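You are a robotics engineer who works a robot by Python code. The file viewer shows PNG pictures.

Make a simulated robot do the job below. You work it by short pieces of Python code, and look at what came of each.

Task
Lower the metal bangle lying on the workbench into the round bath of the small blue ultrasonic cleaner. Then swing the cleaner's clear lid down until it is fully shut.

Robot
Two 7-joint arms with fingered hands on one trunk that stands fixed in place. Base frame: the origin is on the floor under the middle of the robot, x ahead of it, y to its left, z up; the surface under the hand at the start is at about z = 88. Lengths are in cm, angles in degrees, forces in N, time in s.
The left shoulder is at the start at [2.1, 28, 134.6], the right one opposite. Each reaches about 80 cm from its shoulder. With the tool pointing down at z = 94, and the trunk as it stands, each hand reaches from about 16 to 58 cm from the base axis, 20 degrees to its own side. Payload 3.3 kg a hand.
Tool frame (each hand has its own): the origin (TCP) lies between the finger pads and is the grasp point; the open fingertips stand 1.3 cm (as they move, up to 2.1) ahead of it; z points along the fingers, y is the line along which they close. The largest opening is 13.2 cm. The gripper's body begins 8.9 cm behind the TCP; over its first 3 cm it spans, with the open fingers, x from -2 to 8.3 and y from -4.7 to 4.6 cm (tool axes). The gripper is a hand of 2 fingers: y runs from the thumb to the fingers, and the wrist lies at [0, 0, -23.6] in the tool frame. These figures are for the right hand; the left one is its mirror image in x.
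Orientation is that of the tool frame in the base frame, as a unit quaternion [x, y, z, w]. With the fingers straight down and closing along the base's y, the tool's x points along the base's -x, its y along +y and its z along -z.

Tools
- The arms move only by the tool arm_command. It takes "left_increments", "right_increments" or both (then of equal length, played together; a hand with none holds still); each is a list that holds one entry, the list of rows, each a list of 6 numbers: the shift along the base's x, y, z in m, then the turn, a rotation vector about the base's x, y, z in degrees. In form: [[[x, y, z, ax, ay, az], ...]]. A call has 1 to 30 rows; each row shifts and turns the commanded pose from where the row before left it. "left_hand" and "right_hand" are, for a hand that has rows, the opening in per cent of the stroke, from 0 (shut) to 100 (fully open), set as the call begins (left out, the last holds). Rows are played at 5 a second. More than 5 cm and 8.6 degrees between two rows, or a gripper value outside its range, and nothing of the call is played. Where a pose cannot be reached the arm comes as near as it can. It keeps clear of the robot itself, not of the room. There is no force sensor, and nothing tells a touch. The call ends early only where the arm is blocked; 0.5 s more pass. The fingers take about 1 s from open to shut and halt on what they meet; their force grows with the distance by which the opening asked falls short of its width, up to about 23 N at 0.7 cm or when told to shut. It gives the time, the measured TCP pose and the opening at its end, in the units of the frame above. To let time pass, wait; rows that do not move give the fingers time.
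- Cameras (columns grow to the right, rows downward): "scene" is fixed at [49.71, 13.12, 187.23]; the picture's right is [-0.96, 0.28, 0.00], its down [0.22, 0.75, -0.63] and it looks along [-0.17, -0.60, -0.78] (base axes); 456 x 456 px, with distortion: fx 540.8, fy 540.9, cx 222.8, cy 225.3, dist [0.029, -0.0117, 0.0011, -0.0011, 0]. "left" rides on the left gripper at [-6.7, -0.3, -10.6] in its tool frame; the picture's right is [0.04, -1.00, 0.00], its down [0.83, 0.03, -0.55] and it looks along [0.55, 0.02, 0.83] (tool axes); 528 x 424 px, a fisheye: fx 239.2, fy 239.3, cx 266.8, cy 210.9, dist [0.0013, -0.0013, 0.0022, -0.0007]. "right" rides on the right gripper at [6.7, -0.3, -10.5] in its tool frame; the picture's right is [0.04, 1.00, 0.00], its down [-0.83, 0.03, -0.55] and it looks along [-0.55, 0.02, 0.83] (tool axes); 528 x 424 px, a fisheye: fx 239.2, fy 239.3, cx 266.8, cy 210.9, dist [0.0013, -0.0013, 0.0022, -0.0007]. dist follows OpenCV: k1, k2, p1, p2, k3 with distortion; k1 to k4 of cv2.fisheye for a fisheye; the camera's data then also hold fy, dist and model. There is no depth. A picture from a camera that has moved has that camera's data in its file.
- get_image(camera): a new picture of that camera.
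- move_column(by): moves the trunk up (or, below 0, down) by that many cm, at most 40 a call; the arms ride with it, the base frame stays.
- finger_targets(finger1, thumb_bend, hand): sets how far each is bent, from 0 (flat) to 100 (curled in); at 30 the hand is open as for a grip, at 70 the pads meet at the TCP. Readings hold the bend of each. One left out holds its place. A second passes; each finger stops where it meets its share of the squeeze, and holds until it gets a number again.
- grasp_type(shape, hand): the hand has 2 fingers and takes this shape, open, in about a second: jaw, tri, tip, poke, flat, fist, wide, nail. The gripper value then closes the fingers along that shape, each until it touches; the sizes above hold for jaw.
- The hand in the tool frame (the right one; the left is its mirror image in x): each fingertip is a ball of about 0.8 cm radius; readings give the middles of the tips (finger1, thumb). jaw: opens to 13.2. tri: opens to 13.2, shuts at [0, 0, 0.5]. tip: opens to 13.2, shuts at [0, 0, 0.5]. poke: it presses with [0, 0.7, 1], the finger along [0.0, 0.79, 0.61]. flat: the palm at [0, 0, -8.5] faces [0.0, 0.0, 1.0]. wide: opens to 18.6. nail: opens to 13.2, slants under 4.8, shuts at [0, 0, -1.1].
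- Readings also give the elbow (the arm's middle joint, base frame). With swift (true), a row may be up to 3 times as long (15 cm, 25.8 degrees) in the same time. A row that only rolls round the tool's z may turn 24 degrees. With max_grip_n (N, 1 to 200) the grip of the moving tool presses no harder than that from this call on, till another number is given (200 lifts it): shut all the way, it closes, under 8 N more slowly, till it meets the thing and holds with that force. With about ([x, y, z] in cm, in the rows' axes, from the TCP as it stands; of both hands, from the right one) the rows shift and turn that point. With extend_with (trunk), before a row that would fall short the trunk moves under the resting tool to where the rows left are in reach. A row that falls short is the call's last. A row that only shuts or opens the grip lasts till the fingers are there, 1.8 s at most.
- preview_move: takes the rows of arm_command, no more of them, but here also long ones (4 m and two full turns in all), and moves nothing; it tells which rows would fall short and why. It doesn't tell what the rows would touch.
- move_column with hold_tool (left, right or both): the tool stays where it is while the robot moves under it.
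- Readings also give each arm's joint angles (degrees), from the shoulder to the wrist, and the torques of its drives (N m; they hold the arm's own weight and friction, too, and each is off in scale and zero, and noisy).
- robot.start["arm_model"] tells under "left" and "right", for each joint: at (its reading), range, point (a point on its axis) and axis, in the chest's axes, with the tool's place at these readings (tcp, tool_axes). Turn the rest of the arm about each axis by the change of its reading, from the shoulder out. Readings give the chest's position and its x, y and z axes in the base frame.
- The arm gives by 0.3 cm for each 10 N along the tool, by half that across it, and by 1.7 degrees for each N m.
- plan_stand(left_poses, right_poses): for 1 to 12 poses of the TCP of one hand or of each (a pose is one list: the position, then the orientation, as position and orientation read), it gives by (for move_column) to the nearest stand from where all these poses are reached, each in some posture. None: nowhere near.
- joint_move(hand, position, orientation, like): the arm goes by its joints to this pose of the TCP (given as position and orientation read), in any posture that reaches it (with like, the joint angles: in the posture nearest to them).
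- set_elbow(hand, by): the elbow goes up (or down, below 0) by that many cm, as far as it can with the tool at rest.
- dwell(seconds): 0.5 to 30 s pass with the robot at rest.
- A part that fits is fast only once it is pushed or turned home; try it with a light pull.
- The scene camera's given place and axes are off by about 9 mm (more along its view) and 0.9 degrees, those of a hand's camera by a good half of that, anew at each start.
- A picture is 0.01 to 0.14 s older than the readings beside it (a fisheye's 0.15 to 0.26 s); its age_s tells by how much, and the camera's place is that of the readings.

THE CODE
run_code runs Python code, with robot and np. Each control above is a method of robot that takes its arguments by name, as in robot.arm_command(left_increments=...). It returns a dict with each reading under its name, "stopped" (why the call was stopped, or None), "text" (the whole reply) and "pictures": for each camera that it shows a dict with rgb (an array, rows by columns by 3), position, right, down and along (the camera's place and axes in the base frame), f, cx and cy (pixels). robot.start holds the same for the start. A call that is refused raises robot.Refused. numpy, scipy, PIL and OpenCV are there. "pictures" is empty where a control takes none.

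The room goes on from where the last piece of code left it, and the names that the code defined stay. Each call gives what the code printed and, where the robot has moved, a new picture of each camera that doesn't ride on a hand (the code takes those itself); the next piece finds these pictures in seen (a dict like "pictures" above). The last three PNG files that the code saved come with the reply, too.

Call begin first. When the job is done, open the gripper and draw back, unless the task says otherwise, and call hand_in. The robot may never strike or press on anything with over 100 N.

Request:
begin()

```text
The code runs in /workdir/runs/start0.
time_s: 0.0
left_position: [28.17, -1.88, 140.64]
left_orientation: [0.0, 1.0, 0.001, -0.001]
left_gripper_width: 13.18
left_shape: jaw
left_bend: [30.0, 30.0]
left_fingertips: [[0.05, 7.46, 0.46], [0.04, -7.51, 0.49]]
left_joint angles: [167.5, -19.5, -129.0, 64.4, -38.2, 93.2, -74.6]
left_joint torques: [6.68, 8.17, -0.8, -5.12, -0.04, 0.02, 0.02]
left_elbow: [9.54, 16.16, 160.36]
right_position: [26.87, -40.94, 122.57]
right_orientation: [0.001, 1.0, 0.001, 0.0]
right_gripper_width: 13.18
right_shape: jaw
right_bend: [30.0, 30.0]
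right_fingertips: [[0.04, 7.44, 0.51], [-0.02, -7.4, 0.54]]
right_joint angles: [-4.4, 133.1, 19.8, 125.3, -70.5, 40.9, 52.3]
right_joint torques: [6.94, 9.93, 2.37, -3.3, 0.06, -0.01, 0.05]
right_elbow: [5.99, -48.57, 154.76]
trunk travel left (down, up): [-62.7, 13.4]
chest position: [0.4, -0.31, 134.48]
chest axes: [[1.0, 0.0, -0.0052], [0.0, 1.0, 0.0022], [0.0052, -0.0022, 1.0]]
at 0 s; pictures: scene
```

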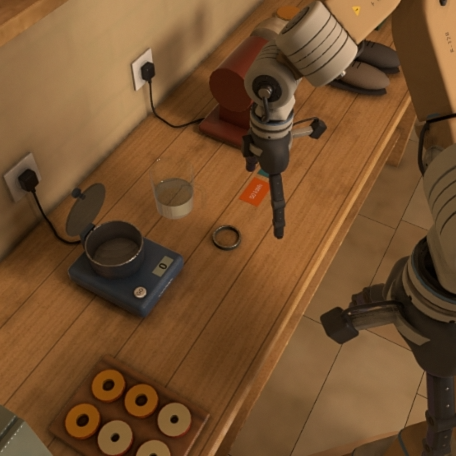

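```python
from PIL import Image
import cv2
print(robot.start.keys())
s=robot.start['pictures']['scene']
print({k:v for k,v in s.items() if k!='rgb'})
def save(p,name,box=None,sc=2):
    im=Image.fromarray(p['rgb'] if isinstance(p,dict) else p)
    if box: im=im.crop(box)
    im=im.resize((int(im.width*sc),int(im.height*sc)),Image.LANCZOS); im.save(name)
save(s,'s.png',(40,150,280,330),4)
r=robot.get_image(camera='right'); print(r['text']); R0=r['pictures']['right']
l=robot.get_image(camera='left'); L0=l['pictures']['left']
print({k:v for k,v in R0.items() if k!='rgb'})
save(R0,'r.png');save(L0,'l.png')
print(robot.start['arm_model'])
```

```text
dict_keys(['stopped', 'text', 'time_s', 'left_position', 'left_orientation', 'left_gripper_width', 'left_shape', 'left_bend', 'left_fingertips', 'left_joint angles', 'left_joint torques', 'left_elbow', 'right_position', 'right_orientation', 'right_gripper_width', 'right_shape', 'right_bend', 'right_fingertips', 'right_joint angles', 'right_joint torques', 'right_elbow', 'trunk travel left (down, up)', 'chest position', 'chest axes', 'pictures', 'arm_model'])
{'position': array([ 49.71,  13.12, 187.23]), 'right': array([-0.9607,  0.2775,  0.    ]), 'down': array([ 0.2164,  0.7492, -0.626 ]), 'along': array([-0.1737, -0.6014, -0.7798]), 'f': 540.8, 'cx': 222.8, 'cy': 225.3, 'fy': 540.9, 'dist': array([ 0.029 , -0.0117,  0.0011, -0.0011,  0.    ]), 'model': 'radial', 'age_s': 0.083}
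taken
{'position': array([ 20.23, -41.24, 132.98]), 'right': array([-0.0402,  0.9992,  0.0015]), 'down': array([0.8329, 0.0327, 0.5525]), 'along': array([ 0.552 ,  0.0235, -0.8335]), 'f': 239.2, 'cx': 266.8, 'cy': 210.9, 'fy': 239.3, 'dist': array([ 0.0013, -0.0013,  0.0022, -0.0007]), 'model': 'fisheye', 'age_s': 0.223}
{'left': {'at': [167.54, -19.48, -129.02, 64.4, -38.24, 93.21, -74.65], 'range': [[-66.0, 170.0], [-23.0, 147.0], [-147.0, 147.0], [2.0, 144.0], [-84.0, 84.0], [-115.0, 115.0], [-172.0, 172.0]], 'point': [[1.72, 21.72, 0.05], [1.72, 28.32, 0.03], [3.48, 25.43, 8.08], [9.17, 16.59, 25.78], [20.72, 0.71, 29.6], [27.53, -1.16, 30.04], [27.57, -1.17, 24.54]], 'axis': [[0.0, -1.0, 0.0022], [-0.9769, 0.0005, 0.2138], [-0.2015, 0.3314, -0.9217], [0.8038, 0.5937, 0.0377], [0.0601, -0.0179, -0.998], [0.2649, 0.9643, -0.0014], [-0.0061, 0.0031, 1.0]], 'slides': [False, False, False, False, False, False, False], 'tcp': [27.68, -1.23, 6.4], 'tool_axes': [[-1.0, 0.0002, -0.0061], [0.0002, 1.0, -0.0031], [0.0061, -0.0031, -1.0]]}, 'right': {'at': [-4.36, 133.11, 19.85, 125.3, -70.47, 40.88, 52.28], 'range': [[-66.0, 170.0], [-23.0, 147.0], [-147.0, 147.0], [2.0, 144.0], [-84.0, 84.0], [-115.0, 115.0], [-172.0, 172.0]], 'point': [[1.72, -21.12, 0.14], [1.72, -27.72, 0.16], [2.16, -34.09, 6.12], [5.9, -48.28, 20.55], [22.45, -37.49, 17.46], [26.15, -40.34, 12.15], [26.19, -40.36, 6.65]], 'axis': [[0.0, -1.0, 0.0022], [-0.9973, 0.0002, 0.0739], [0.0505, -0.7285, 0.6832], [-0.2878, 0.6444, 0.7085], [0.5939, -0.4603, 0.6599], [0.6119, 0.7909, 0.001], [0.0063, -0.0036, -1.0]], 'slides': [False, False, False, False, False, False, False], 'tcp': [26.3, -40.43, -11.49], 'tool_axes': [[-1.0, 0.0001, -0.0063], [0.0002, 1.0, -0.0036], [0.0063, -0.0036, -1.0]]}}
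at 0 s; pictures: s.png, r.png, l.png
```

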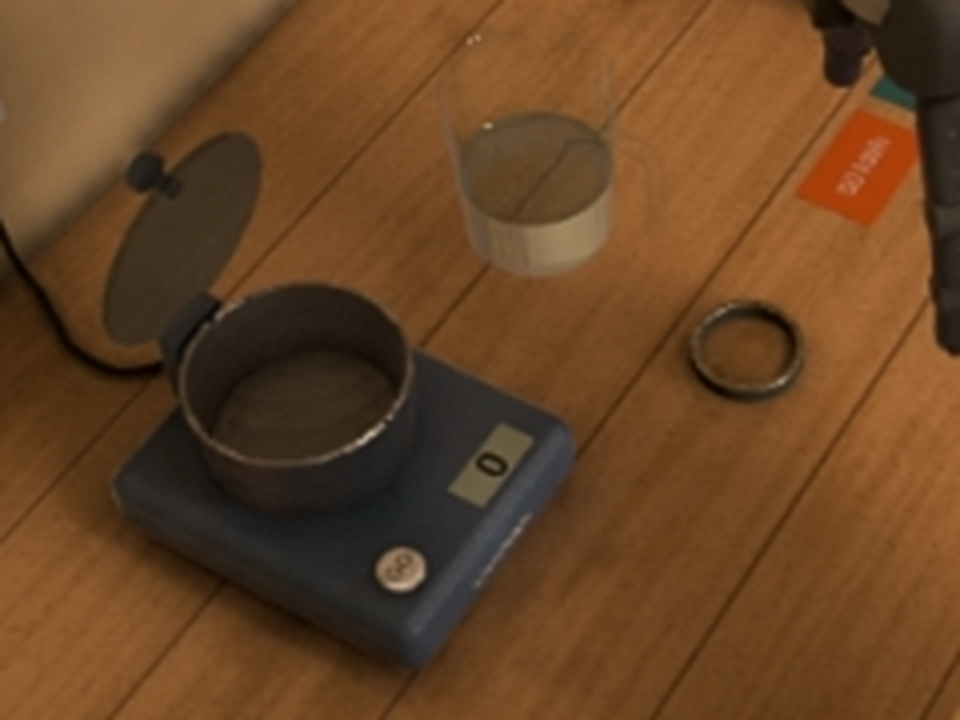

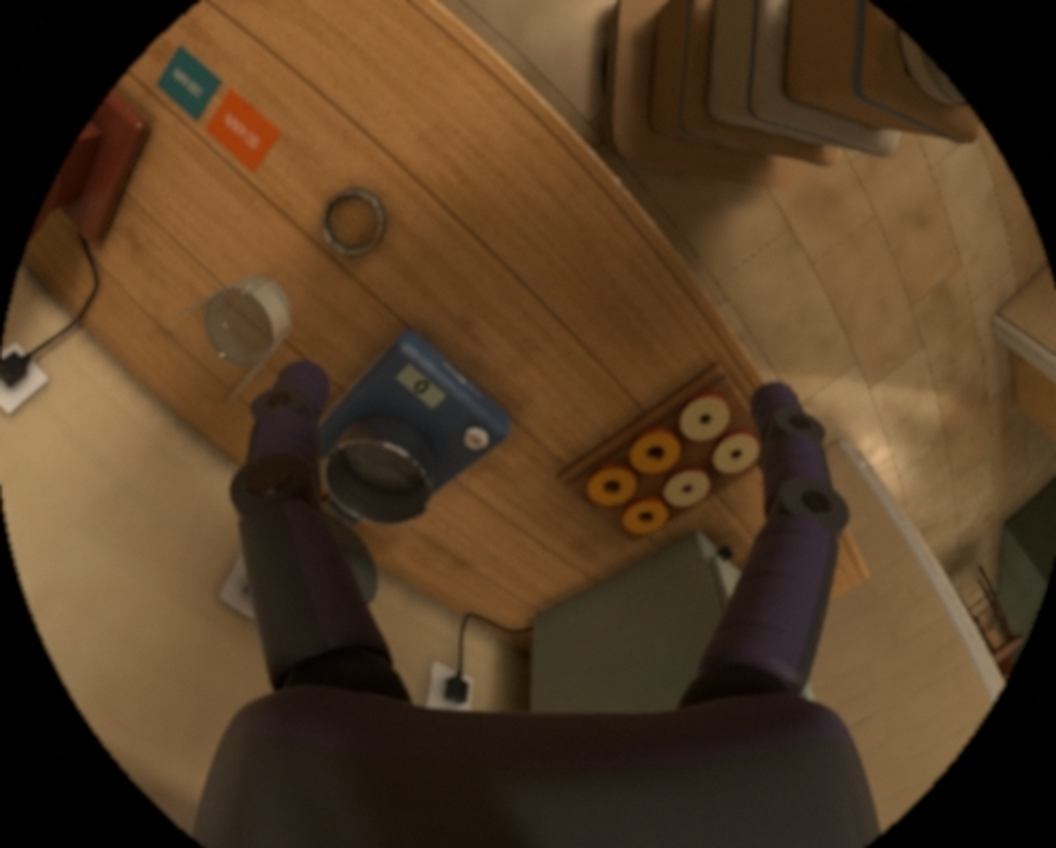

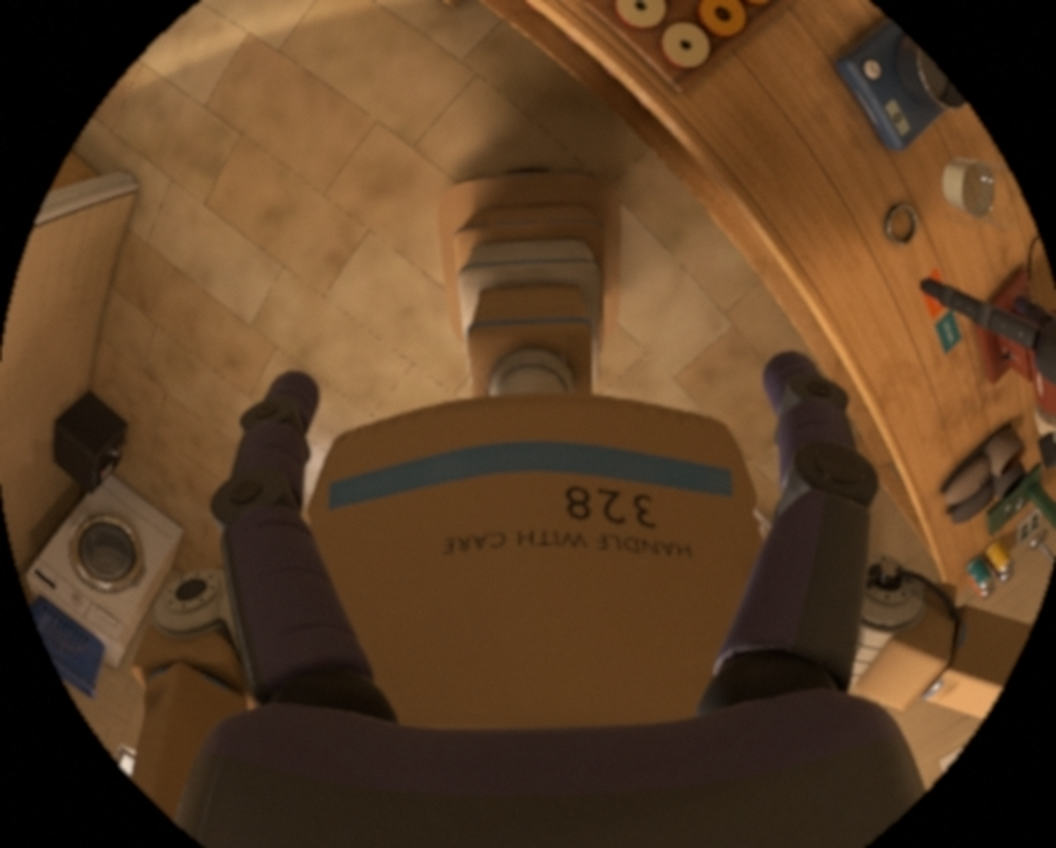

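```python
from scipy.spatial.transform import Rotation as Rot
from scipy.optimize import least_squares
np.set_printoptions(precision=2,suppress=True)
def K(p): return np.array([[p['f'],0,p['cx']],[0,p['fy'],p['cy']],[0,0,1.]])
def RM(p): return np.array([p['right'],p['down'],p['along']]).T
def ray(p,u,v):
    pt=np.array([[[u,v]]],float)
    if p['model']=='fisheye': n=cv2.fisheye.undistortPoints(pt,K(p),np.array(p['dist']))[0,0]
    else: n=cv2.undistortPoints(pt,K(p),np.array(p['dist']))[0,0]
    d=RM(p)@np.array([n[0],n[1],1]); return np.array(p['position']),d/np.linalg.norm(d)
def proj(p,X):
    X=np.atleast_2d(np.array(X,float)); c=(X-p['position'])@RM(p)
    if p['model']=='fisheye':
        r=np.hypot(c[:,0],c[:,1]); th=np.arctan2(r,c[:,2]); k=p['dist']
        td=th*(1+k[0]*th**2+k[1]*th**4+k[2]*th**6+k[3]*th**8)
        return np.c_[p['f']*td*c[:,0]/r+p['cx'],p['fy']*td*c[:,1]/r+p['cy']]
    return cv2.projectPoints(c,np.zeros(3),np.zeros(3),K(p),np.array(p['dist']))[0][:,0]
def onz(p,u,v,z):
    o,d=ray(p,u,v); return o+d*(z-o[2])/d[2]
def tri(*obs):
    A=np.zeros((3,3));b=np.zeros(3)
    rs=[ray(*o) for o in obs]
    for o,d in rs:
        M=np.eye(3)-np.outer(d,d);A+=M;b+=M@o
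    X=np.linalg.solve(A,b)
    return X,[round(float(np.linalg.norm(np.cross(X-o,d))),2) for o,d in rs]
S0=s
print('bangle',tri((S0,226.8,237),(R0,177,110.5),(L0,450,111.5)))
print('button',tri((S0,140,292.5),(R0,238,219),(L0,436.5,35)))
print('disp',tri((S0,163,266.5),(R0,210.5,193),(L0,448.5,58)))
print('bath',tri((S0,114,243.5),(R0,188,240)))
print('card',tri((S0,255.5,192),(R0,122,65)))
print(onz(S0,226.8,237,88.5),onz(R0,177,110.5,88.5))
for z in (96,98,100): print(onz(S0,114,243.5,z),onz(R0,188,240,z))
print('glass',onz(S0,175,208,88),onz(R0,133,153,88))
```

```text
bangle (array([ 27.83, -58.23,  89.26]), [0.56, 0.69, 0.29])
button (array([ 49.34, -46.51,  93.49]), [0.62, 0.83, 0.21])
disp (array([ 43.74, -51.86,  92.83]), [0.53, 0.78, 0.34])
bath (array([ 52.38, -56.86,  97.23]), [0.87, 0.87])
card (array([ 17.21, -69.23,  89.76]), [0.57, 0.57])
[ 27.79 -59.45  88.5 ] [ 27.44 -58.    88.5 ]
[ 52.72 -58.88  96.  ] [ 52.73 -56.52  96.  ]
[ 52.66 -57.3   98.  ] [ 50.98 -55.7   98.  ]
[ 52.59 -55.72 100.  ] [ 49.22 -54.87 100.  ]
glass [ 37.2  -71.76  88.  ] [ 36.04 -69.73  88.  ]
at 0 s; pictures: none, as the robot has not moved
```

```python
def frame(yaw,tilt,roll=0):
    # tool z leaning 'tilt' deg from straight down toward azimuth yaw; roll about tool z
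    base=Rot.from_quat([0,1,0,0])
    return Rot.from_euler('z',yaw,degrees=True)*Rot.from_euler('y',-tilt,degrees=True)*base*Rot.from_euler('z',roll,degrees=True)
print(frame(-40,30).as_matrix())
for (P,yaw,t) in [((27.6,-58.5,89.5),-45,0),((52.4,-57,94),-35,0),((52.4,-57,94),-35,10),((52.4,-57,94),-35,20),((52.4,-57,105),-35,0),((52.4,-57,105),-35,20),((59,-64,106),-35,30),((59,-64,106),-35,45)]:
    try:
        r=robot.plan_stand(right_poses=[list(P)+list(frame(yaw,t).as_quat())]); print(P,yaw,t,r['text'])
    except Exception as e: print(P,yaw,t,e)
for nm,(u,v) in dict(edge1=(300,300),edge2=(400,120),wall1=(0,272),wall2=(115,150)).items(): print(nm,onz(S0,u,v,88))
```

```text
[[-0.66  0.64  0.38]
 [ 0.56  0.77 -0.32]
 [-0.5   0.   -0.87]]
(27.6, -58.5, 89.5) -45 0 by: 0.0
(52.4, -57, 94) -35 0 by: None
(52.4, -57, 94) -35 10 by: -20.0
(52.4, -57, 94) -35 20 by: -20.0
(52.4, -57, 105) -35 0 by: None
(52.4, -57, 105) -35 20 by: -10.0
(59, -64, 106) -35 30 by: None
(59, -64, 106) -35 45 by: -10.0
edge1 [ 17.53 -39.41  88.  ]
edge2 [-30.17 -85.82  88.  ]
wall1 [ 78.07 -64.37  88.  ]
wall2 [ 47.89 -95.85  88.  ]
at 0 s; pictures: scene
```

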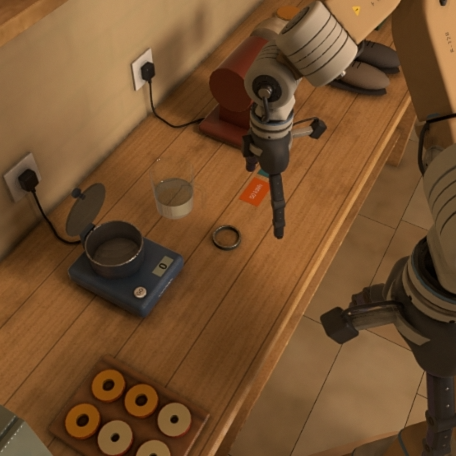

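```python
ST={'p':np.array(robot.start['right_position']),'R':Rot.from_quat(robot.start['right_orientation'])}
def upd(r,show=True):
    global last
    last=r
    if show:
        print('t',r['time_s'],'stop',r['stopped'],'p',r['right_position'],'q',r['right_orientation'],'w',r['right_gripper_width'])
        print('  J',r['right_joint angles'],'T',r['right_joint torques'],'elb',r['right_elbow'],'chest',r['chest position'])
    return r
def rows_to(p0,R0_,p1,R1,step=2.5,astep=6):
    dp=np.array(p1,float)-p0; rv=(R1*R0_.inv()).as_rotvec(degrees=True)
    n=int(max(1,np.ceil(np.linalg.norm(dp)/step),np.ceil(np.linalg.norm(rv)/astep)))
    return [list(dp/n/100)+list(rv/n)]*n
def sync():
    ST['p']=np.array(last['right_position']);ST['R']=Rot.from_quat(last['right_orientation'])
def go(p,R=None,step=2.5,astep=6,show=True,**kw):
    if R is None: R=ST['R']
    rows=rows_to(ST['p'],ST['R'],p,R,step,astep)
    for i in range(0,len(rows),30):
        r=robot.arm_command(right_increments=[rows[i:i+30]],**kw)
        if r['stopped']: break
    upd(r,show)
    err=np.linalg.norm(np.array(r['right_position'])-p); ae=np.degrees((Rot.from_quat(r['right_orientation'])*R.inv()).magnitude())
    if r['stopped'] or err>0.7 or ae>2:
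        print('!! err',err,ae,r['text']); sync()
    else:
        ST['p']=np.array(p,float);ST['R']=R
    return r
def prev(*poses):
    rows=[];p,R=ST['p'],ST['R']
    for p1,R1 in poses:
        rows+=rows_to(p,R,p1,R1,10,20);p,R=np.array(p1,float),R1
    print(len(rows),robot.preview_move(right_increments=[rows])['text'])
def pic(name=None,cam='right',box=None,sc=2):
    p=robot.get_image(camera=cam)['pictures'][cam]
    if name: save(p,name,box,sc)
    return p
prev(((24,-54,106),frame(-45,0)))
r=go((24,-54,106),frame(-45,0))
print(r['text'])
R1=pic('r.png')
```

```text
3 every row is in reach
right fingertips at the last pose, as now bent (base frame): [[29.1, -48.6, 105.6], [18.6, -59.1, 105.7]]
t 3.1 stop None p [23.93, -53.93, 106.04] q [0.383, 0.924, -0.001, -0.002] w 13.18
  J [1.3, 109.1, -16.2, 114.5, -68.8, 11.1, 68.6] T [5.85, 16.42, 3.15, -1.54, 0.0, 0.01, 0.0] elb [4.73, -55.63, 143.27] chest [0.32, -0.29, 134.51]
time_s: 3.1
left_position: [28.16, -1.87, 140.65]
left_orientation: [0.0, 1.0, 0.001, -0.001]
left_gripper_width: 13.18
left_shape: jaw
left_bend: [30.0, 30.0]
left_fingertips: [[0.05, 7.46, 0.46], [0.04, -7.51, 0.49]]
left_joint angles: [167.5, -19.4, -129.1, 64.6, -38.2, 93.2, -74.7]
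left_joint torques: [6.5, 8.46, -1.01, -5.22, 0.01, 0.01, 0.02]
left_elbow: [9.92, 16.43, 160.15]
right_position: [23.93, -53.93, 106.04]
right_orientation: [0.383, 0.924, -0.001, -0.002]
right_gripper_width: 13.18
right_shape: jaw
right_bend: [30.0, 30.0]
right_fingertips: [[0.04, 7.44, 0.51], [-0.02, -7.4, 0.54]]
right_joint angles: [1.3, 109.1, -16.2, 114.5, -68.8, 11.1, 68.6]
right_joint torques: [5.85, 16.42, 3.15, -1.54, 0.0, 0.01, 0.0]
right_elbow: [4.73, -55.63, 143.27]
right joints allow a turn about the tool's z of: [100.0, -250.0]
trunk travel left (down, up): [-62.7, 13.4]
chest position: [0.32, -0.29, 134.51]
chest axes: [[1.0, 0.0, -0.005], [0.0, 1.0, 0.0027], [0.005, -0.0027, 1.0]]
at 3 s; pictures: scene, r.png
```

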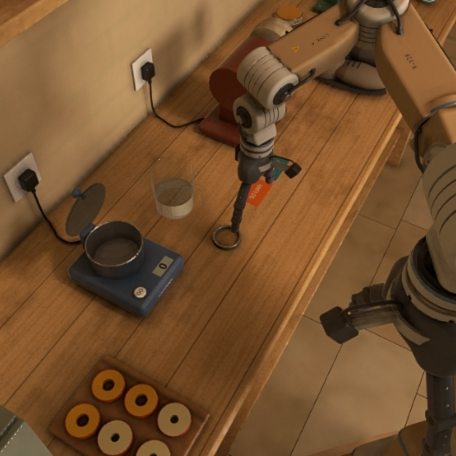

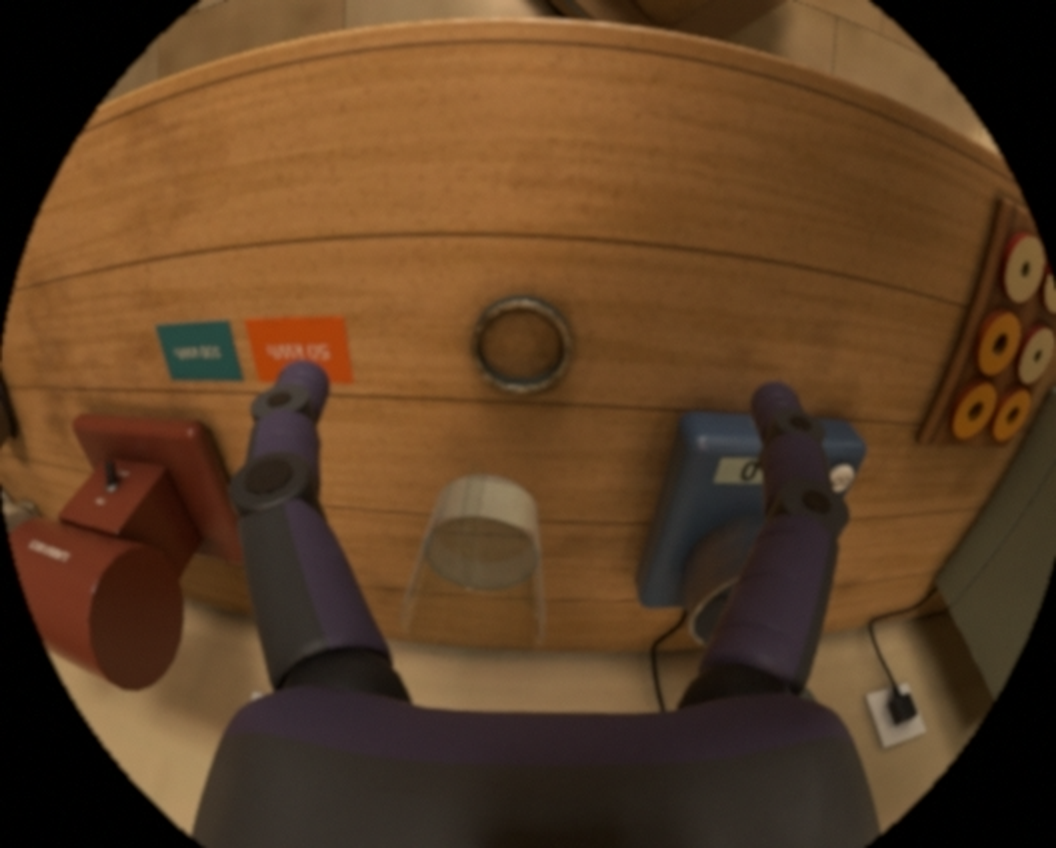

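```python
save(R1,'b.png',(221,132,301,212),8)
prev(((43,-47,112),frame(-45,10)))
r=go((43,-47,112),frame(-45,10))
R2=pic('r.png')
save(R2,'r2.png',(180,150,360,370),5)
```

```text
3 every row is in reach
right fingertips at the last pose, as now bent (base frame): [[48.1, -41.7, 111.7], [37.7, -52.2, 111.7]]
t 5.4 stop None p [43.06, -46.99, 112.19] q [0.379, 0.921, -0.035, 0.078] w 13.18
  J [-43.0, 139.3, 23.8, 93.3, -56.4, 21.8, 86.8] T [13.91, 7.11, 2.42, -2.83, 0.06, -0.24, 0.11] elb [19.93, -45.95, 149.5] chest [0.53, -0.29, 134.5]
at 5 s; pictures: scene, b.png, r.png, r2.png
```

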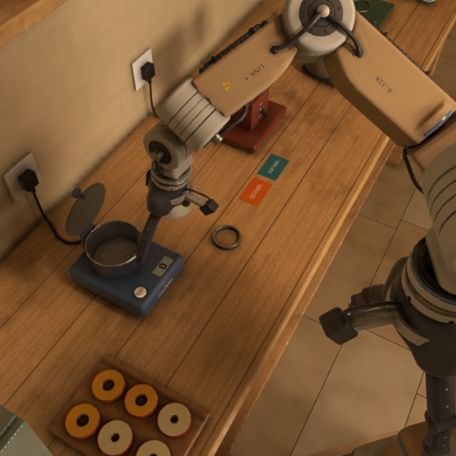

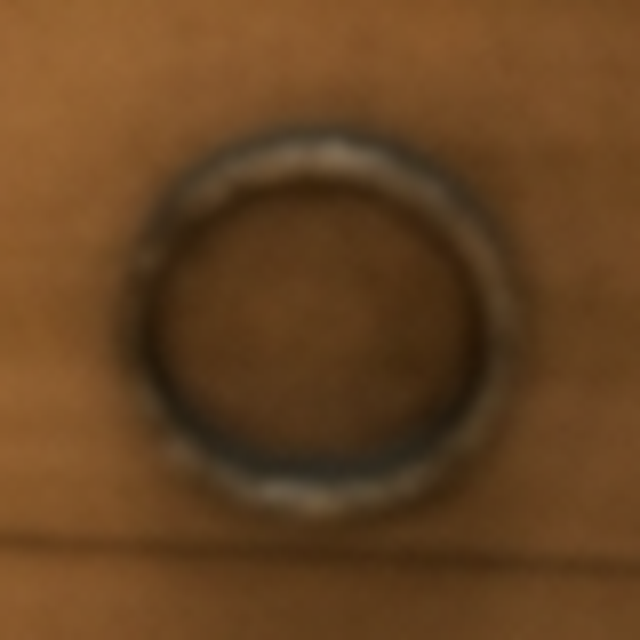

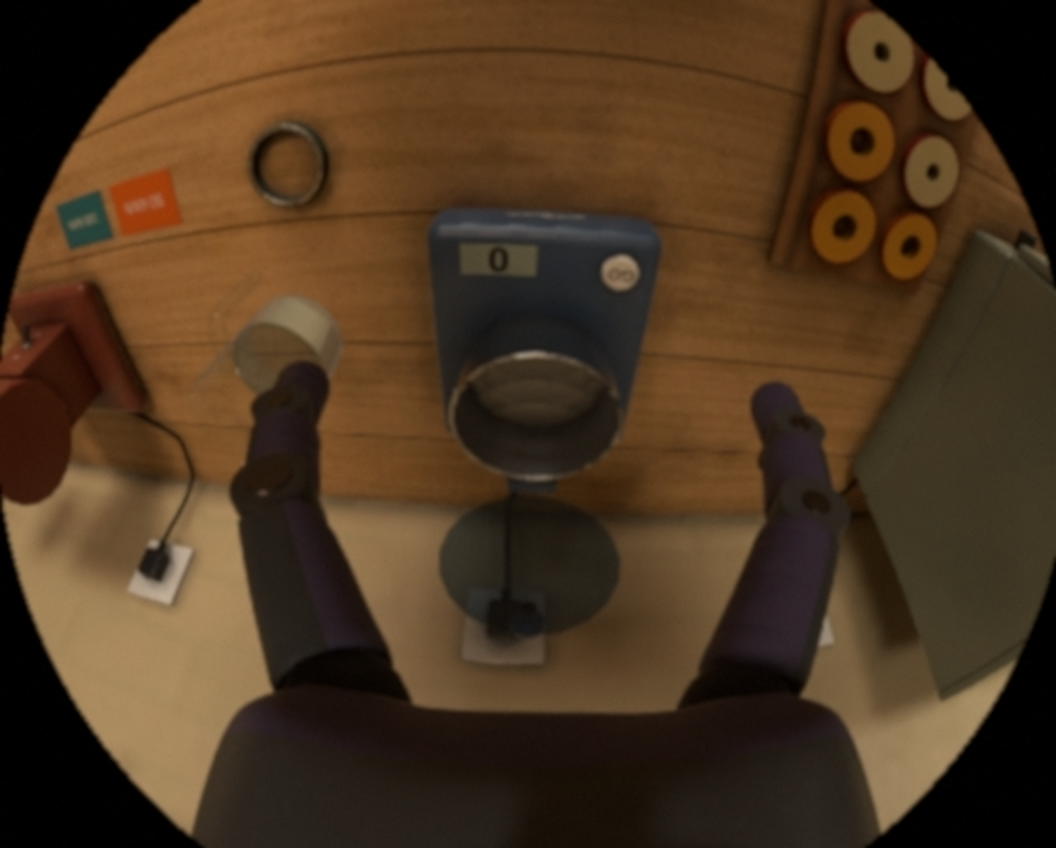

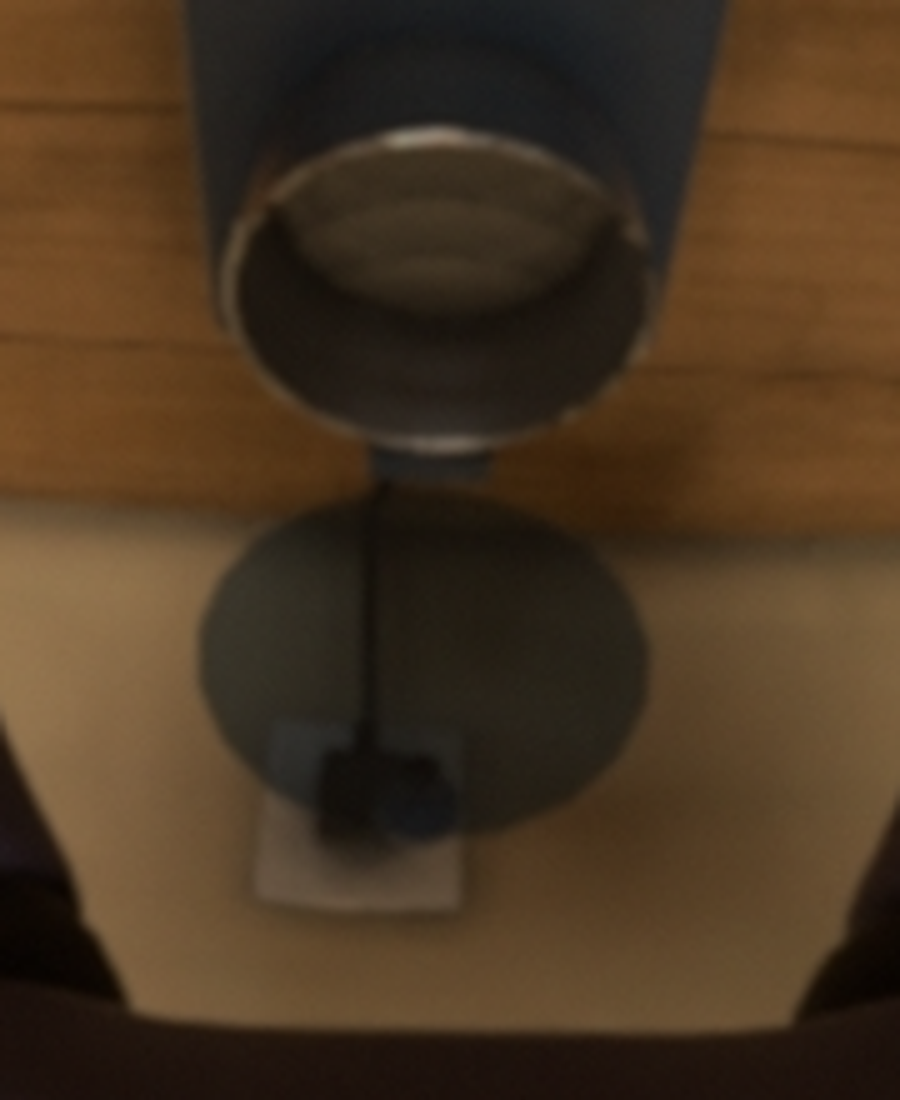

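```python
poses={'R0':(np.array(robot.start['right_position']),Rot.from_quat(robot.start['right_orientation']))}
def snap(n,**kw):
    p=pic(n+'.png',**kw); p['tp']=np.array(last['right_position']); p['tR']=Rot.from_quat(last['right_orientation']); globals()[n]=p; return p
R0['tp'],R0['tR']=poses['R0']
R1['tp'],R1['tR']=np.array([23.93, -53.93, 106.04]),Rot.from_quat([0.383, 0.924, -0.001, -0.002])
R2['tp'],R2['tR']=np.array(last['right_position']),Rot.from_quat(last['right_orientation'])
prev(((40,-60,111),frame(5,10)))
go((40,-60,111),frame(5,10)); snap('R3')
prev(((53,-43,111),frame(-85,15)))
go((53,-43,111),frame(-85,15)); snap('R4');
```

```text
3 every row is in reach
right fingertips at the last pose, as now bent (base frame): [[39.3, -52.5, 110.7], [40.6, -67.2, 110.7]]
t 7.7 stop None p [39.86, -59.84, 111.32] q [-0.044, 0.995, 0.003, 0.089] w 13.18
  J [-35.4, 128.6, 0.6, 77.9, -42.0, 35.6, 15.9] T [11.32, 12.93, 1.91, -3.36, 0.29, -0.13, 0.0] elb [14.61, -50.59, 147.77] chest [0.55, -0.42, 134.51]
5 right hand would fall short: row 4, 5 (row 4: joint 1, 2 at its end (1 is at the shoulder); short by 0.9 cm and 3.0 degrees; another posture of the arm reaches the last pose; with extend_with the robot looks for a place from which the rows are in reach)
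right fingertips at the last pose, as now bent (base frame): [[60.2, -42.3, 110.7], [45.5, -43.6, 110.7]]
t 10.7 stop None p [49.7, -46.98, 111.22] q [0.519, 0.847, -0.068, 0.099] w 13.18
  J [-65.0, 146.7, 48.6, 63.1, -75.5, 16.5, 89.1] T [16.65, 4.11, 1.88, -2.92, 0.15, -0.11, -0.03] elb [25.8, -42.22, 143.33] chest [0.51, -0.28, 134.49]
!! err 5.174823668493445 21.956089322391723 time_s: 10.7
left_position: [28.13, -1.88, 140.67]
left_orientation: [0.0, 1.0, 0.001, -0.001]
left_gripper_width: 13.18
left_shape: jaw
left_bend: [30.0, 30.0]
left_fingertips: [[0.05, 7.46, 0.46], [0.04, -7.51, 0.49]]
left_joint angles: [167.9, -19.6, -129.0, 64.2, -38.2, 93.6, -74.6]
left_joint torques: [5.91, 8.21, -1.09, -5.31, 0.05, 0.1, 0.0]
left_elbow: [9.55, 16.39, 160.08]
right_position: [49.7, -46.98, 111.22]
right_orientation: [0.519, 0.847, -0.068, 0.099]
right_gripper_width: 13.18
right_shape: jaw
right_bend: [30.0, 30.0]
right_fingertips: [[0.04, 7.44, 0.51], [-0.02, -7.4, 0.54]]
right_joint angles: [-65.0, 146.7, 48.6, 63.1, -75.5, 16.5, 89.1]
right_joint torques: [16.65, 4.11, 1.88, -2.92, 0.15, -0.11, -0.03]
right_elbow: [25.8, -42.22, 143.33]
right hand out of reach, approached as far as the arm can: row 13 (row 13: joint 1, 2 at its end (1 is at the shoulder); short by 1.3 cm and 5.0 degrees)
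right joints allow a turn about the tool's z of: [80.0, -260.0]
trunk travel left (down, up): [-62.7, 13.4]
chest position: [0.51, -0.28, 134.49]
chest axes: [[1.0, 0.0, -0.0063], [0.0, 1.0, 0.002], [0.0063, -0.002, 1.0]]
at 11 s; pictures: scene, R3.png, R4.png
```

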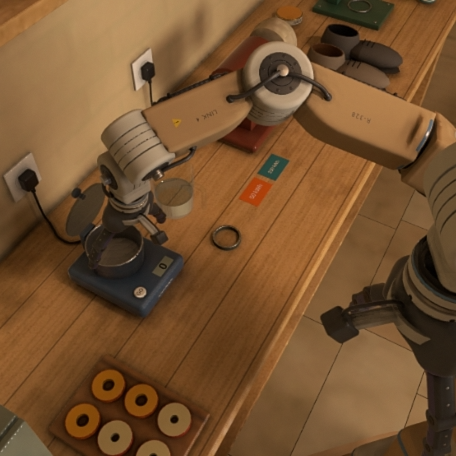

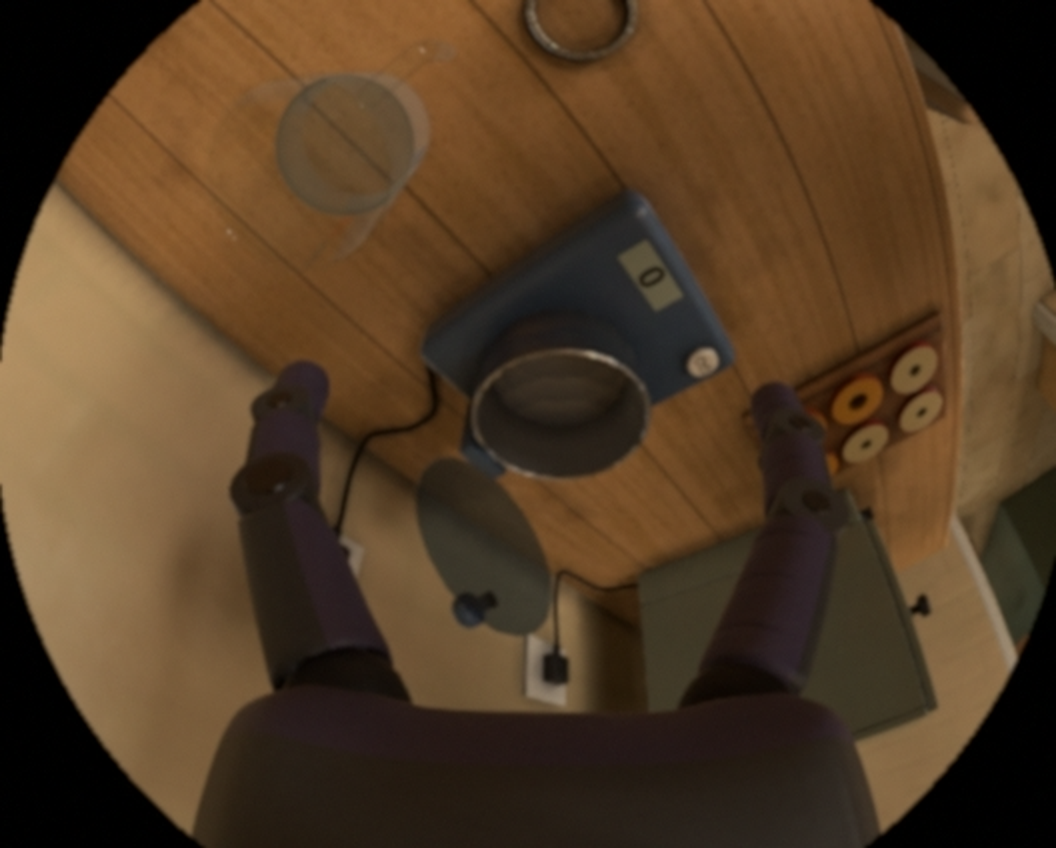

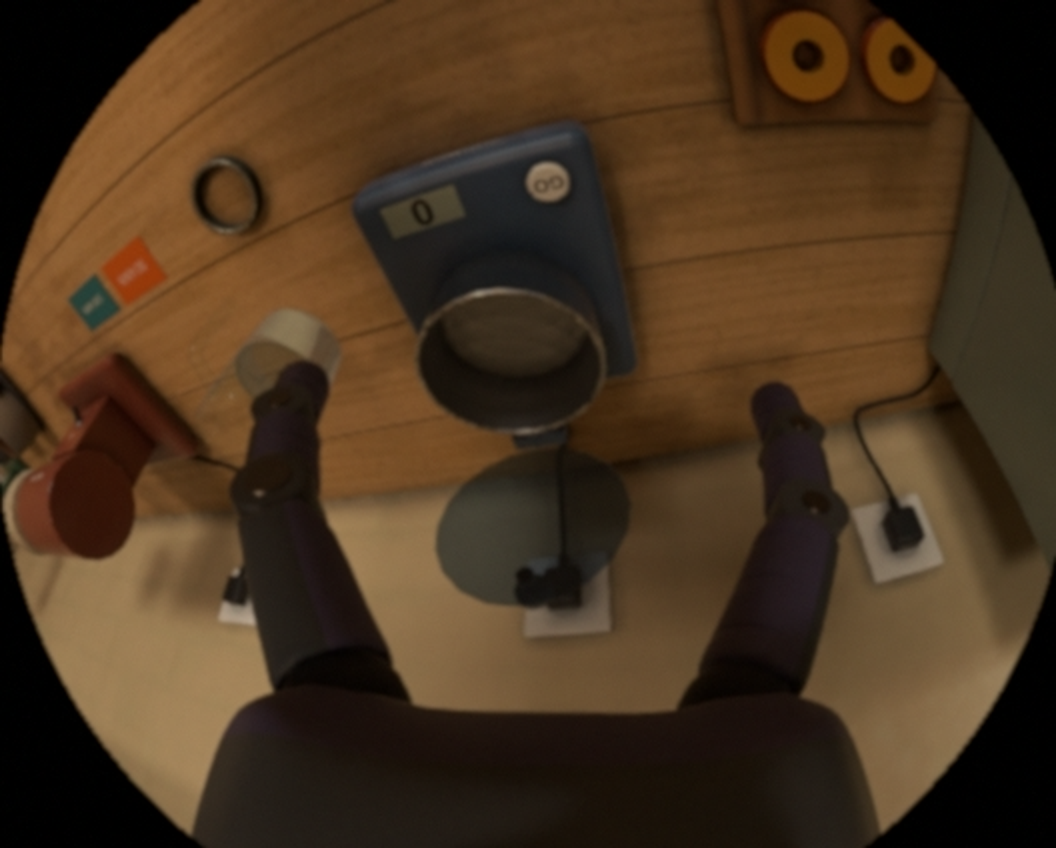

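```python
obs={'R0':dict(bangle=(353,221),button=(476,438),disp=(421,386),orange=(244,130),teal=(189,83),A=(704,418),B=(736,453),C=(655,452),D=(686,489),E=(612,486),F=(645,516)),
'R1':dict(bangle=(522,344),button=(842,477),teal=(200,352),A=(1025,269),C=(1001,342),E=(975,411),D=(1037,355),F=(1013,414)),
'R2':dict(bangle=(289,164),button=(620,272),disp=(498,260),orange=(144,203),teal=(85,220),A=(881,51),C=(862,141),E=(844,227),D=(932,172),F=(910,246)),
'R3':dict(button=(703,362),disp=(651,276),A=(914,370),C=(857,400),B=(920,412),D=(865,444)),
'R4':dict(bangle=(227,195),button=(548,182),disp=(423,212),orange=(133,271),teal=(94,302),E=(806,55),F=(902,59))}
def cor(p,x):
    q=dict(p); M=RM(p); M2=M@Rot.from_rotvec(x[3:6],degrees=True).as_matrix()
    q['position']=p['position']+M@x[:3]; q['right'],q['down'],q['along']=M2.T; return q
names=sorted({k for o in obs.values() for k in o})
X0=[tri(*[(globals()[v],o[n][0]/2-.25,o[n][1]/2-.25) for v,o in obs.items() if n in o]) for n in names]
for n,x in zip(names,X0): print(n,x)
def tipw(p,t): return p['tp']+p['tR'].apply(t)
print('tips',2*proj(R2,[tipw(R2,[0.04,7.44,0.51]),tipw(R2,[-0.02,-7.4,0.54])]))
def res(x):
    r=[]
    for v,o in obs.items():
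        p=cor(globals()[v],x)
        for n,uv in o.items():
            i=names.index(n); r+=list((proj(p,x[6+3*i:9+3*i])[0]-(np.array(uv)/2-.25))/0.7)
    return np.r_[r,x[:3]/0.35,x[3:6]/0.4]
sol=least_squares(res,np.r_[np.zeros(6),np.ravel([x[0] for x in X0])])
CX=sol.x[:6];print(CX,np.std(sol.fun),np.sqrt(np.diag(np.linalg.inv(sol.jac.T@sol.jac)))[:6])
for i,n in enumerate(names): print(n,sol.x[6+3*i:9+3*i])
print('tips',2*proj(cor(R2,CX),[tipw(R2,[0.04,7.44,0.51]),tipw(R2,[-0.02,-7.4,0.54])]))
save(R3,'a.png',(190,140,350,330),5); save(R4,'b.png',(190,120,350,320),5)
tt=np.hstack([R2['rgb'][170:230,120:180],R2['rgb'][180:240,360:420]]); save(tt,'c.png',None,8)
```

```text
A (array([ 48.64, -20.58,  89.23]), [0.67, 0.22, 0.5, 0.13])
B (array([ 53.44, -14.78,  88.95]), [0.39, 0.39])
C (array([ 53.82, -25.57,  89.08]), [0.71, 0.3, 0.61, 0.03])
D (array([ 59.37, -20.32,  89.32]), [0.67, 0.21, 0.58, 0.06])
E (array([ 59.33, -30.28,  89.05]), [0.83, 0.3, 0.52, 0.32])
F (array([ 64.72, -24.83,  89.06]), [0.9, 0.37, 0.51, 0.29])
bangle (array([ 28.18, -59.47,  86.49]), [0.68, 0.15, 0.38, 0.4])
button (array([ 49.96, -46.46,  92.79]), [0.84, 0.14, 0.5, 0.14, 0.45])
disp (array([ 44.33, -52.07,  91.89]), [0.8, 0.53, 0.2, 0.41])
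orange (array([ 16.78, -72.33,  85.48]), [0.79, 0.44, 0.36])
teal (array([  9.55, -79.79,  85.16]), [0.67, 0.14, 0.33, 0.23])
tips [[791.11 406.67]
 [284.83 390.49]]
[ 0.04  0.3  -1.58 -0.97 -0.76 -0.18] 1.1131805737549172 [0.13 0.21 0.18 0.15 0.18 0.14]
A [ 48.66 -20.87  90.38]
B [ 53.57 -15.44  90.52]
C [ 53.89 -25.85  90.28]
D [ 59.54 -20.56  90.44]
E [ 58.74 -30.71  90.98]
F [ 64.15 -25.33  90.85]
bangle [ 27.82 -59.44  88.58]
button [ 49.75 -46.65  94.28]
disp [ 44.04 -52.3   93.45]
orange [ 16.71 -71.66  88.28]
teal [  9.53 -78.94  88.11]
tips [[772.64 392.22]
 [313.88 376.1 ]]
at 11 s; pictures: a.png, b.png, c.png
```

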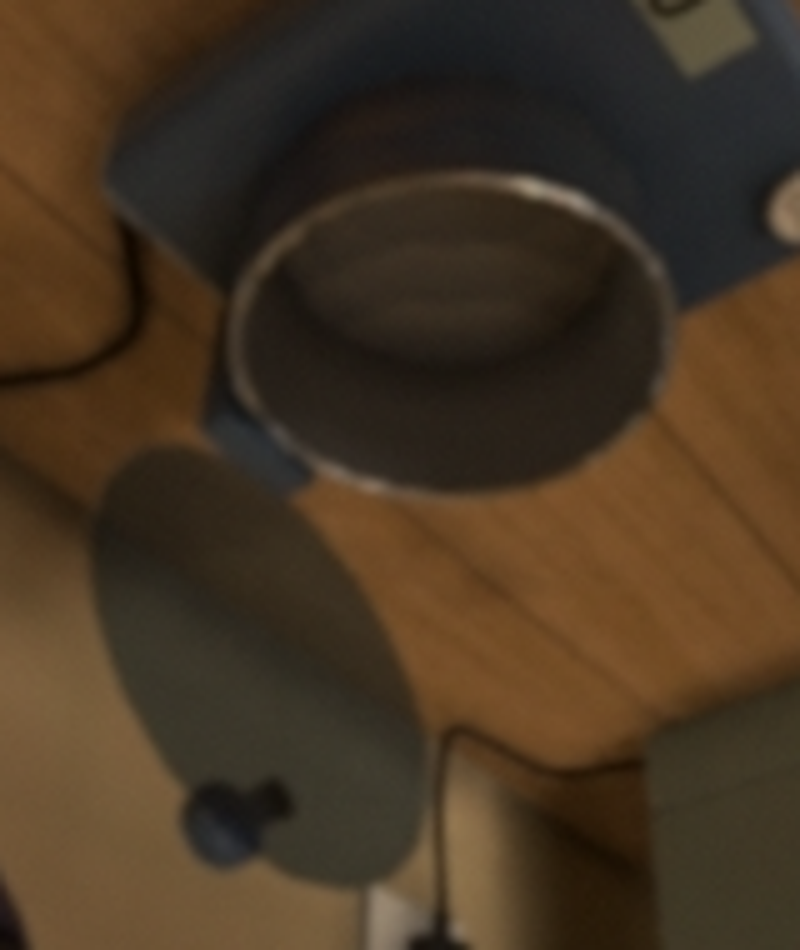

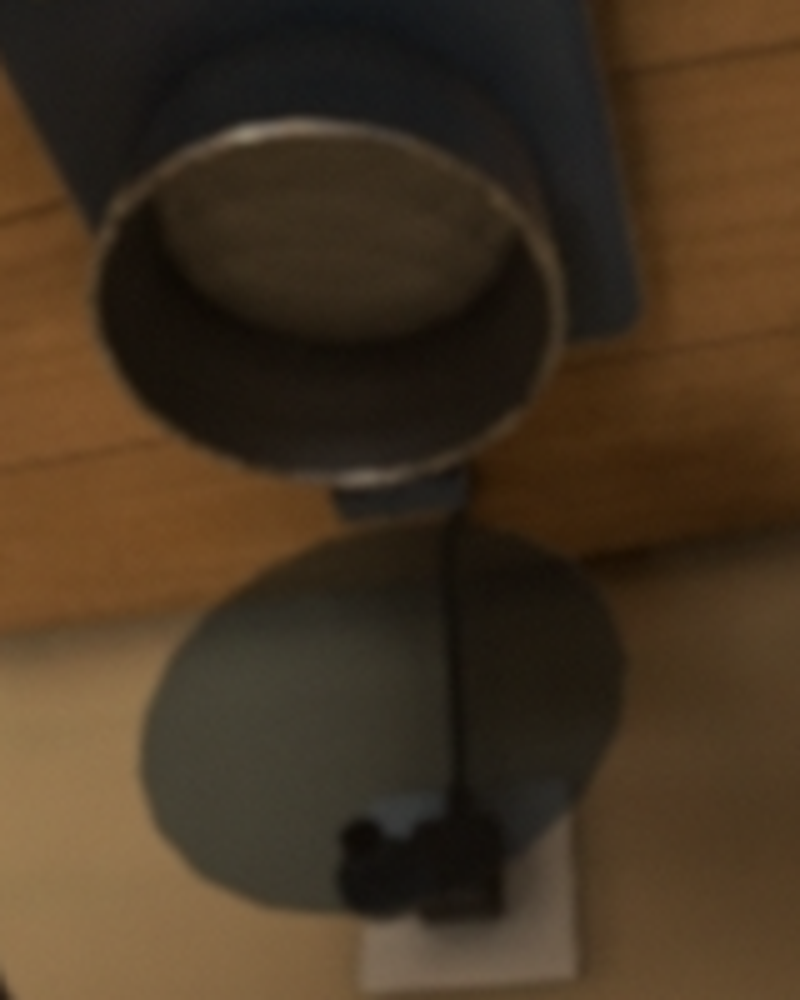

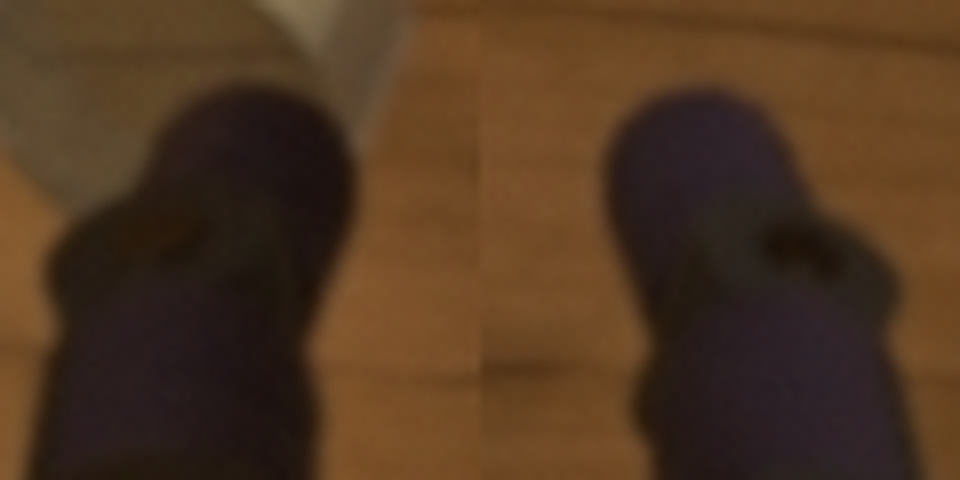

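```python
def res2(x):
    p=cor(R2,x)
    t=proj(p,[tipw(R2,[0.0,7.45,0.5]),tipw(R2,[0.0,-7.45,0.5])])-np.array([[387,202],[151.4,192.2]])
    return np.r_[res(x),t.ravel()/1.0]
sol=least_squares(res2,sol.x)
CX=sol.x[:6];print(CX,np.std(sol.fun),sol.fun[-4:],np.sqrt(np.diag(np.linalg.inv(sol.jac.T@sol.jac)))[:6])
PT={n:sol.x[6+3*i:9+3*i] for i,n in enumerate(names)}
for n in names: print(n,PT[n])
def cp(pts,x0,y0,sc): return [(x0+(a+.5)/sc-.5,y0+(b+.5)/sc-.5) for a,b in pts]
rim={'R2':cp([(430,133),(230,290),(437,443),(652,295),(290,183),(580,180),(290,397),(590,400)],180,150,5),
'R3':cp([(460,178),(236,345),(450,494),(671,325),(300,228),(600,213),(290,445),(620,432)],190,140,5),
'R4':cp([(310,124),(97,300),(355,478),(561,310),(150,178),(480,183),(170,420),(515,415)],190,120,5)}
flo={'R2':cp([(275,215),(330,285),(435,316),(540,290),(615,222)],180,150,5),
'R3':cp([(285,270),(340,335),(450,368),(560,335),(612,265)],190,140,5),
'R4':cp([(158,215),(200,290),(340,343),(470,305),(517,235)],190,120,5)}
lid={'R2':cp([(420,487),(198,660),(650,675),(260,535),(590,550),(250,770),(590,790),(480,834)],180,150,5),
'R3':cp([(165,445),(92,545),(125,690),(345,887),(425,780),(360,600),(260,487),(405,860)],190,140,5),
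'R4':cp([(440,518),(140,755),(628,680),(250,585),(570,560),(200,870),(310,912),(585,790)],190,120,5)}
def circres(c,n,r,d):
    out=[]
    for v,pts in d.items():
        p=cor(globals()[v],CX)
        for u,w in pts:
            o,dd=ray(p,u,w); X=o+dd*((c-o)@n)/(dd@n); out.append(np.linalg.norm(X-c)-r)
    return np.array(out)
Z=np.array([0,0,1.])
f=least_squares(lambda x:circres(x[:3],Z,x[3],rim),[52,-57,98,6]);print('rim',f.x,f.fun); RIM=f.x
f=least_squares(lambda x:circres(np.r_[RIM[:2],x[0]],Z,RIM[3]-.2,flo),[93]);print('floor',f.x,f.fun); FLO=f.x[0]
def nn(a,e): a,e=np.radians([a,e]); return np.array([np.cos(a)*np.cos(e),np.sin(a)*np.cos(e),np.sin(e)])
f=least_squares(lambda x:circres(x[:3],nn(x[4],x[5]),x[3],lid),[58,-63,104,6,135,15]);print('lid',f.x,f.fun); LID=f.x
c=lambda v:cor(v,CX)
KN=tri((c(R2),*cp([(418,803)],180,150,5)[0]),(c(R3),*cp([(224,824)],190,140,5)[0]),(c(R4),*cp([(380,873)],190,120,5)[0]));print('knob',KN)
print('stem',tri((c(R2),*cp([(422,772)],180,150,5)[0]),(c(R3),*cp([(277,797)],190,140,5)[0]),(c(R4),*cp([(360,835)],190,120,5)[0])))
print('hingeL',tri((c(R2),*cp([(372,478)],180,150,5)[0]),(c(R3),*cp([(205,430)],190,140,5)[0]),(c(R4),*cp([(340,520)],190,120,5)[0])))
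print('hingeR',tri((c(R2),*cp([(490,480)],180,150,5)[0]),(c(R3),*cp([(290,497)],190,140,5)[0]),(c(R4),*cp([(466,508)],190,120,5)[0])))
for nm,pts in dict(outer=[(118,325),(528,335),(320,122),(320,522)],inner=[(163,330),(478,335),(320,185),(320,460)]).items():
    q=[onz(c(R1),u,v,88.6) for u,v in cp(pts,221,132,8)]; print(nm,np.linalg.norm(q[0]-q[1]),np.linalg.norm(q[2]-q[3]),np.mean(q,0))
```

```text
[ 0.21 -0.03 -1.28 -1.06 -0.96 -0.18] 1.1218564728384535 [ 0.09 -0.77  0.99  0.44] [0.07 0.06 0.08 0.11 0.13 0.12]
A [ 48.78 -20.8   89.81]
B [ 53.67 -15.42  90.02]
C [ 54.   -25.81  89.74]
D [ 59.68 -20.52  89.88]
E [ 58.9  -30.69  90.39]
F [ 64.36 -25.3   90.23]
bangle [ 27.81 -59.41  88.14]
button [ 49.81 -46.63  93.83]
disp [ 44.08 -52.27  93.02]
orange [ 16.61 -71.71  87.82]
teal [  9.44 -78.92  87.72]
rim [ 53.04 -56.99  98.49   5.89] [-0.09 -0.05  0.28  0.03 -0.24 -0.21  0.23  0.19  0.07 -0.01  0.02  0.
 -0.01  0.15  0.08 -0.12  0.25 -0.01 -0.24 -0.06  0.23 -0.03 -0.28 -0.21]
floor [93.] [-0.06  0.29  0.31  0.03  0.08 -0.27  0.02  0.3   0.07 -0.42 -0.28 -0.11
 -0.18 -0.3  -0.51]
lid [ 56.99 -61.   105.83   6.24 133.98 -10.5 ] [-0.13 -0.08  0.04 -0.15 -0.13  0.09  0.23  0.18 -0.03 -0.    0.05 -0.02
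  0.08 -0.12 -0.21  0.03  0.46  0.11 -0.13  0.19  0.11 -0.14 -0.18 -0.24]
knob (array([ 57.73, -61.82, 110.19]), [0.15, 0.08, 0.21])
stem (array([ 56.58, -60.62, 109.92]), [0.22, 0.05, 0.22])
hingeL (array([ 56.87, -63.6 ,  98.71]), [0.3, 0.07, 0.25])
hingeR (array([ 59.62, -60.98,  98.71]), [0.17, 0.08, 0.1])
outer 6.886130486641859 7.455453638343855 [ 27.78 -59.33  88.6 ]
inner 5.28702811350625 5.110392592268021 [ 27.75 -59.33  88.6 ]
at 11 s; pictures: none, as the robot has not moved
```

```python
U=np.array([1,-1,0])/2**.5; V=np.array([1,1,0])/2**.5
def prev(*poses,quiet=False):
    rows=[];p,R=ST['p'],ST['R']
    for p1,R1 in poses:
        rows+=rows_to(p,R,p1,R1,10,20);p,R=np.array(p1,float),R1
    t=robot.preview_move(right_increments=[rows])['text']
    ok='every row is in reach' in t
    if not(ok and quiet): print(len(rows),t)
    return ok
def snap(n,wait=True,**kw):
    if wait: upd(robot.dwell(seconds=0.6),False)
    p=pic(n+'.png',**kw); p['tp']=np.array(last['right_position']); p['tR']=Rot.from_quat(last['right_orientation']); globals()[n]=p; return p
def grip(pct,n=5,**kw):
    r=robot.arm_command(right_increments=[[[0]*6]*n],right_hand=pct,**kw); upd(r,False); print('w',r['right_gripper_width'],r['right_fingertips'],r['right_bend'],r['stopped']); return r
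def rect(p):
    ys=np.arange(-9,9,0.04); zs=np.arange(-9,3,0.04)
    Y,Zz=np.meshgrid(ys,zs); P=np.c_[np.zeros(Y.size),Y.ravel(),Zz.ravel()]
    uv=proj(cor(p,CX),p['tp']+p['tR'].apply(P)).astype(np.float32)
    im=cv2.remap(p['rgb'],uv[:,0].reshape(Y.shape),uv[:,1].reshape(Y.shape),cv2.INTER_CUBIC)
    im=(255*(im/255.)**0.6).astype(np.uint8)
    for y in range(-8,9,1): cv2.line(im,(int((y+9)/.04),0),(int((y+9)/.04),299),(0,255,0) if y==0 else (255,255,255) if y%5==0 else (120,120,120),1)
    for z in range(-8,3,2): cv2.line(im,(0,int((z+9)/.04)),(449,int((z+9)/.04)),(0,255,0) if z==0 else (120,120,120),1)
    return im
go((38,-48,111),frame(-45,10))
if prev(((25,-56,101),frame(-45,10))): go((25,-56,101),frame(-45,10))
snap('R5')
ims=[]
for pct in (55,20,5):
    grip(pct); ims.append(rect(snap('t')))
upd(robot.grasp_type(shape='nail',hand='right'),False)
for pct in (55,20,5):
    grip(pct); ims.append(rect(snap('t')))
save(np.vstack([np.hstack(ims[:3]),np.hstack(ims[3:])]),'f.png',None,1)
```

```text
t 12.2 stop None p [37.73, -48.27, 110.82] q [0.383, 0.919, -0.031, 0.084] w 13.18
  J [-41.0, 123.1, 33.9, 105.7, -70.1, 9.7, 85.1] T [10.96, 9.76, 3.39, -2.12, 0.19, -0.1, 0.03] elb [15.12, -51.34, 146.17] chest [0.32, -0.52, 134.5]
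2 every row is in reach
right fingertips at the last pose, as now bent (base frame): [[30.2, -50.9, 100.5], [19.7, -61.4, 100.4]]
t 14.3 stop None p [25.03, -55.98, 101.06] q [0.382, 0.92, -0.034, 0.083] w 13.18
  J [8.6, 104.2, -31.3, 117.6, -59.7, -7.3, 68.2] T [5.4, 16.02, 3.35, -0.87, 0.09, -0.09, 0.09] elb [3.89, -56.64, 140.22] chest [0.24, -0.43, 134.25]
w 7.29 [[-0.05, 4.4, 0.55], [0.02, -4.51, 0.47]] [48.0, 47.0] None
w 2.72 [[0.03, 2.09, 0.54], [-0.04, -2.15, 0.45]] [62.0, 62.0] None
w 0.71 [[0.02, 1.04, 0.47], [-0.04, -1.19, 0.59]] [68.0, 68.0] None
w 7.26 [[0.04, 4.44, 0.47], [0.03, -4.49, 0.53]] [48.0, 48.0] None
w 2.55 [[-0.07, 2.13, -1.1], [-0.01, -2.2, -1.09]] [67.0, 51.0] None
w 0.64 [[0.04, 1.09, -1.02], [0.01, -1.15, -1.05]] [73.0, 58.0] None
at 32 s; pictures: scene, R5.png, t.png, f.png
```

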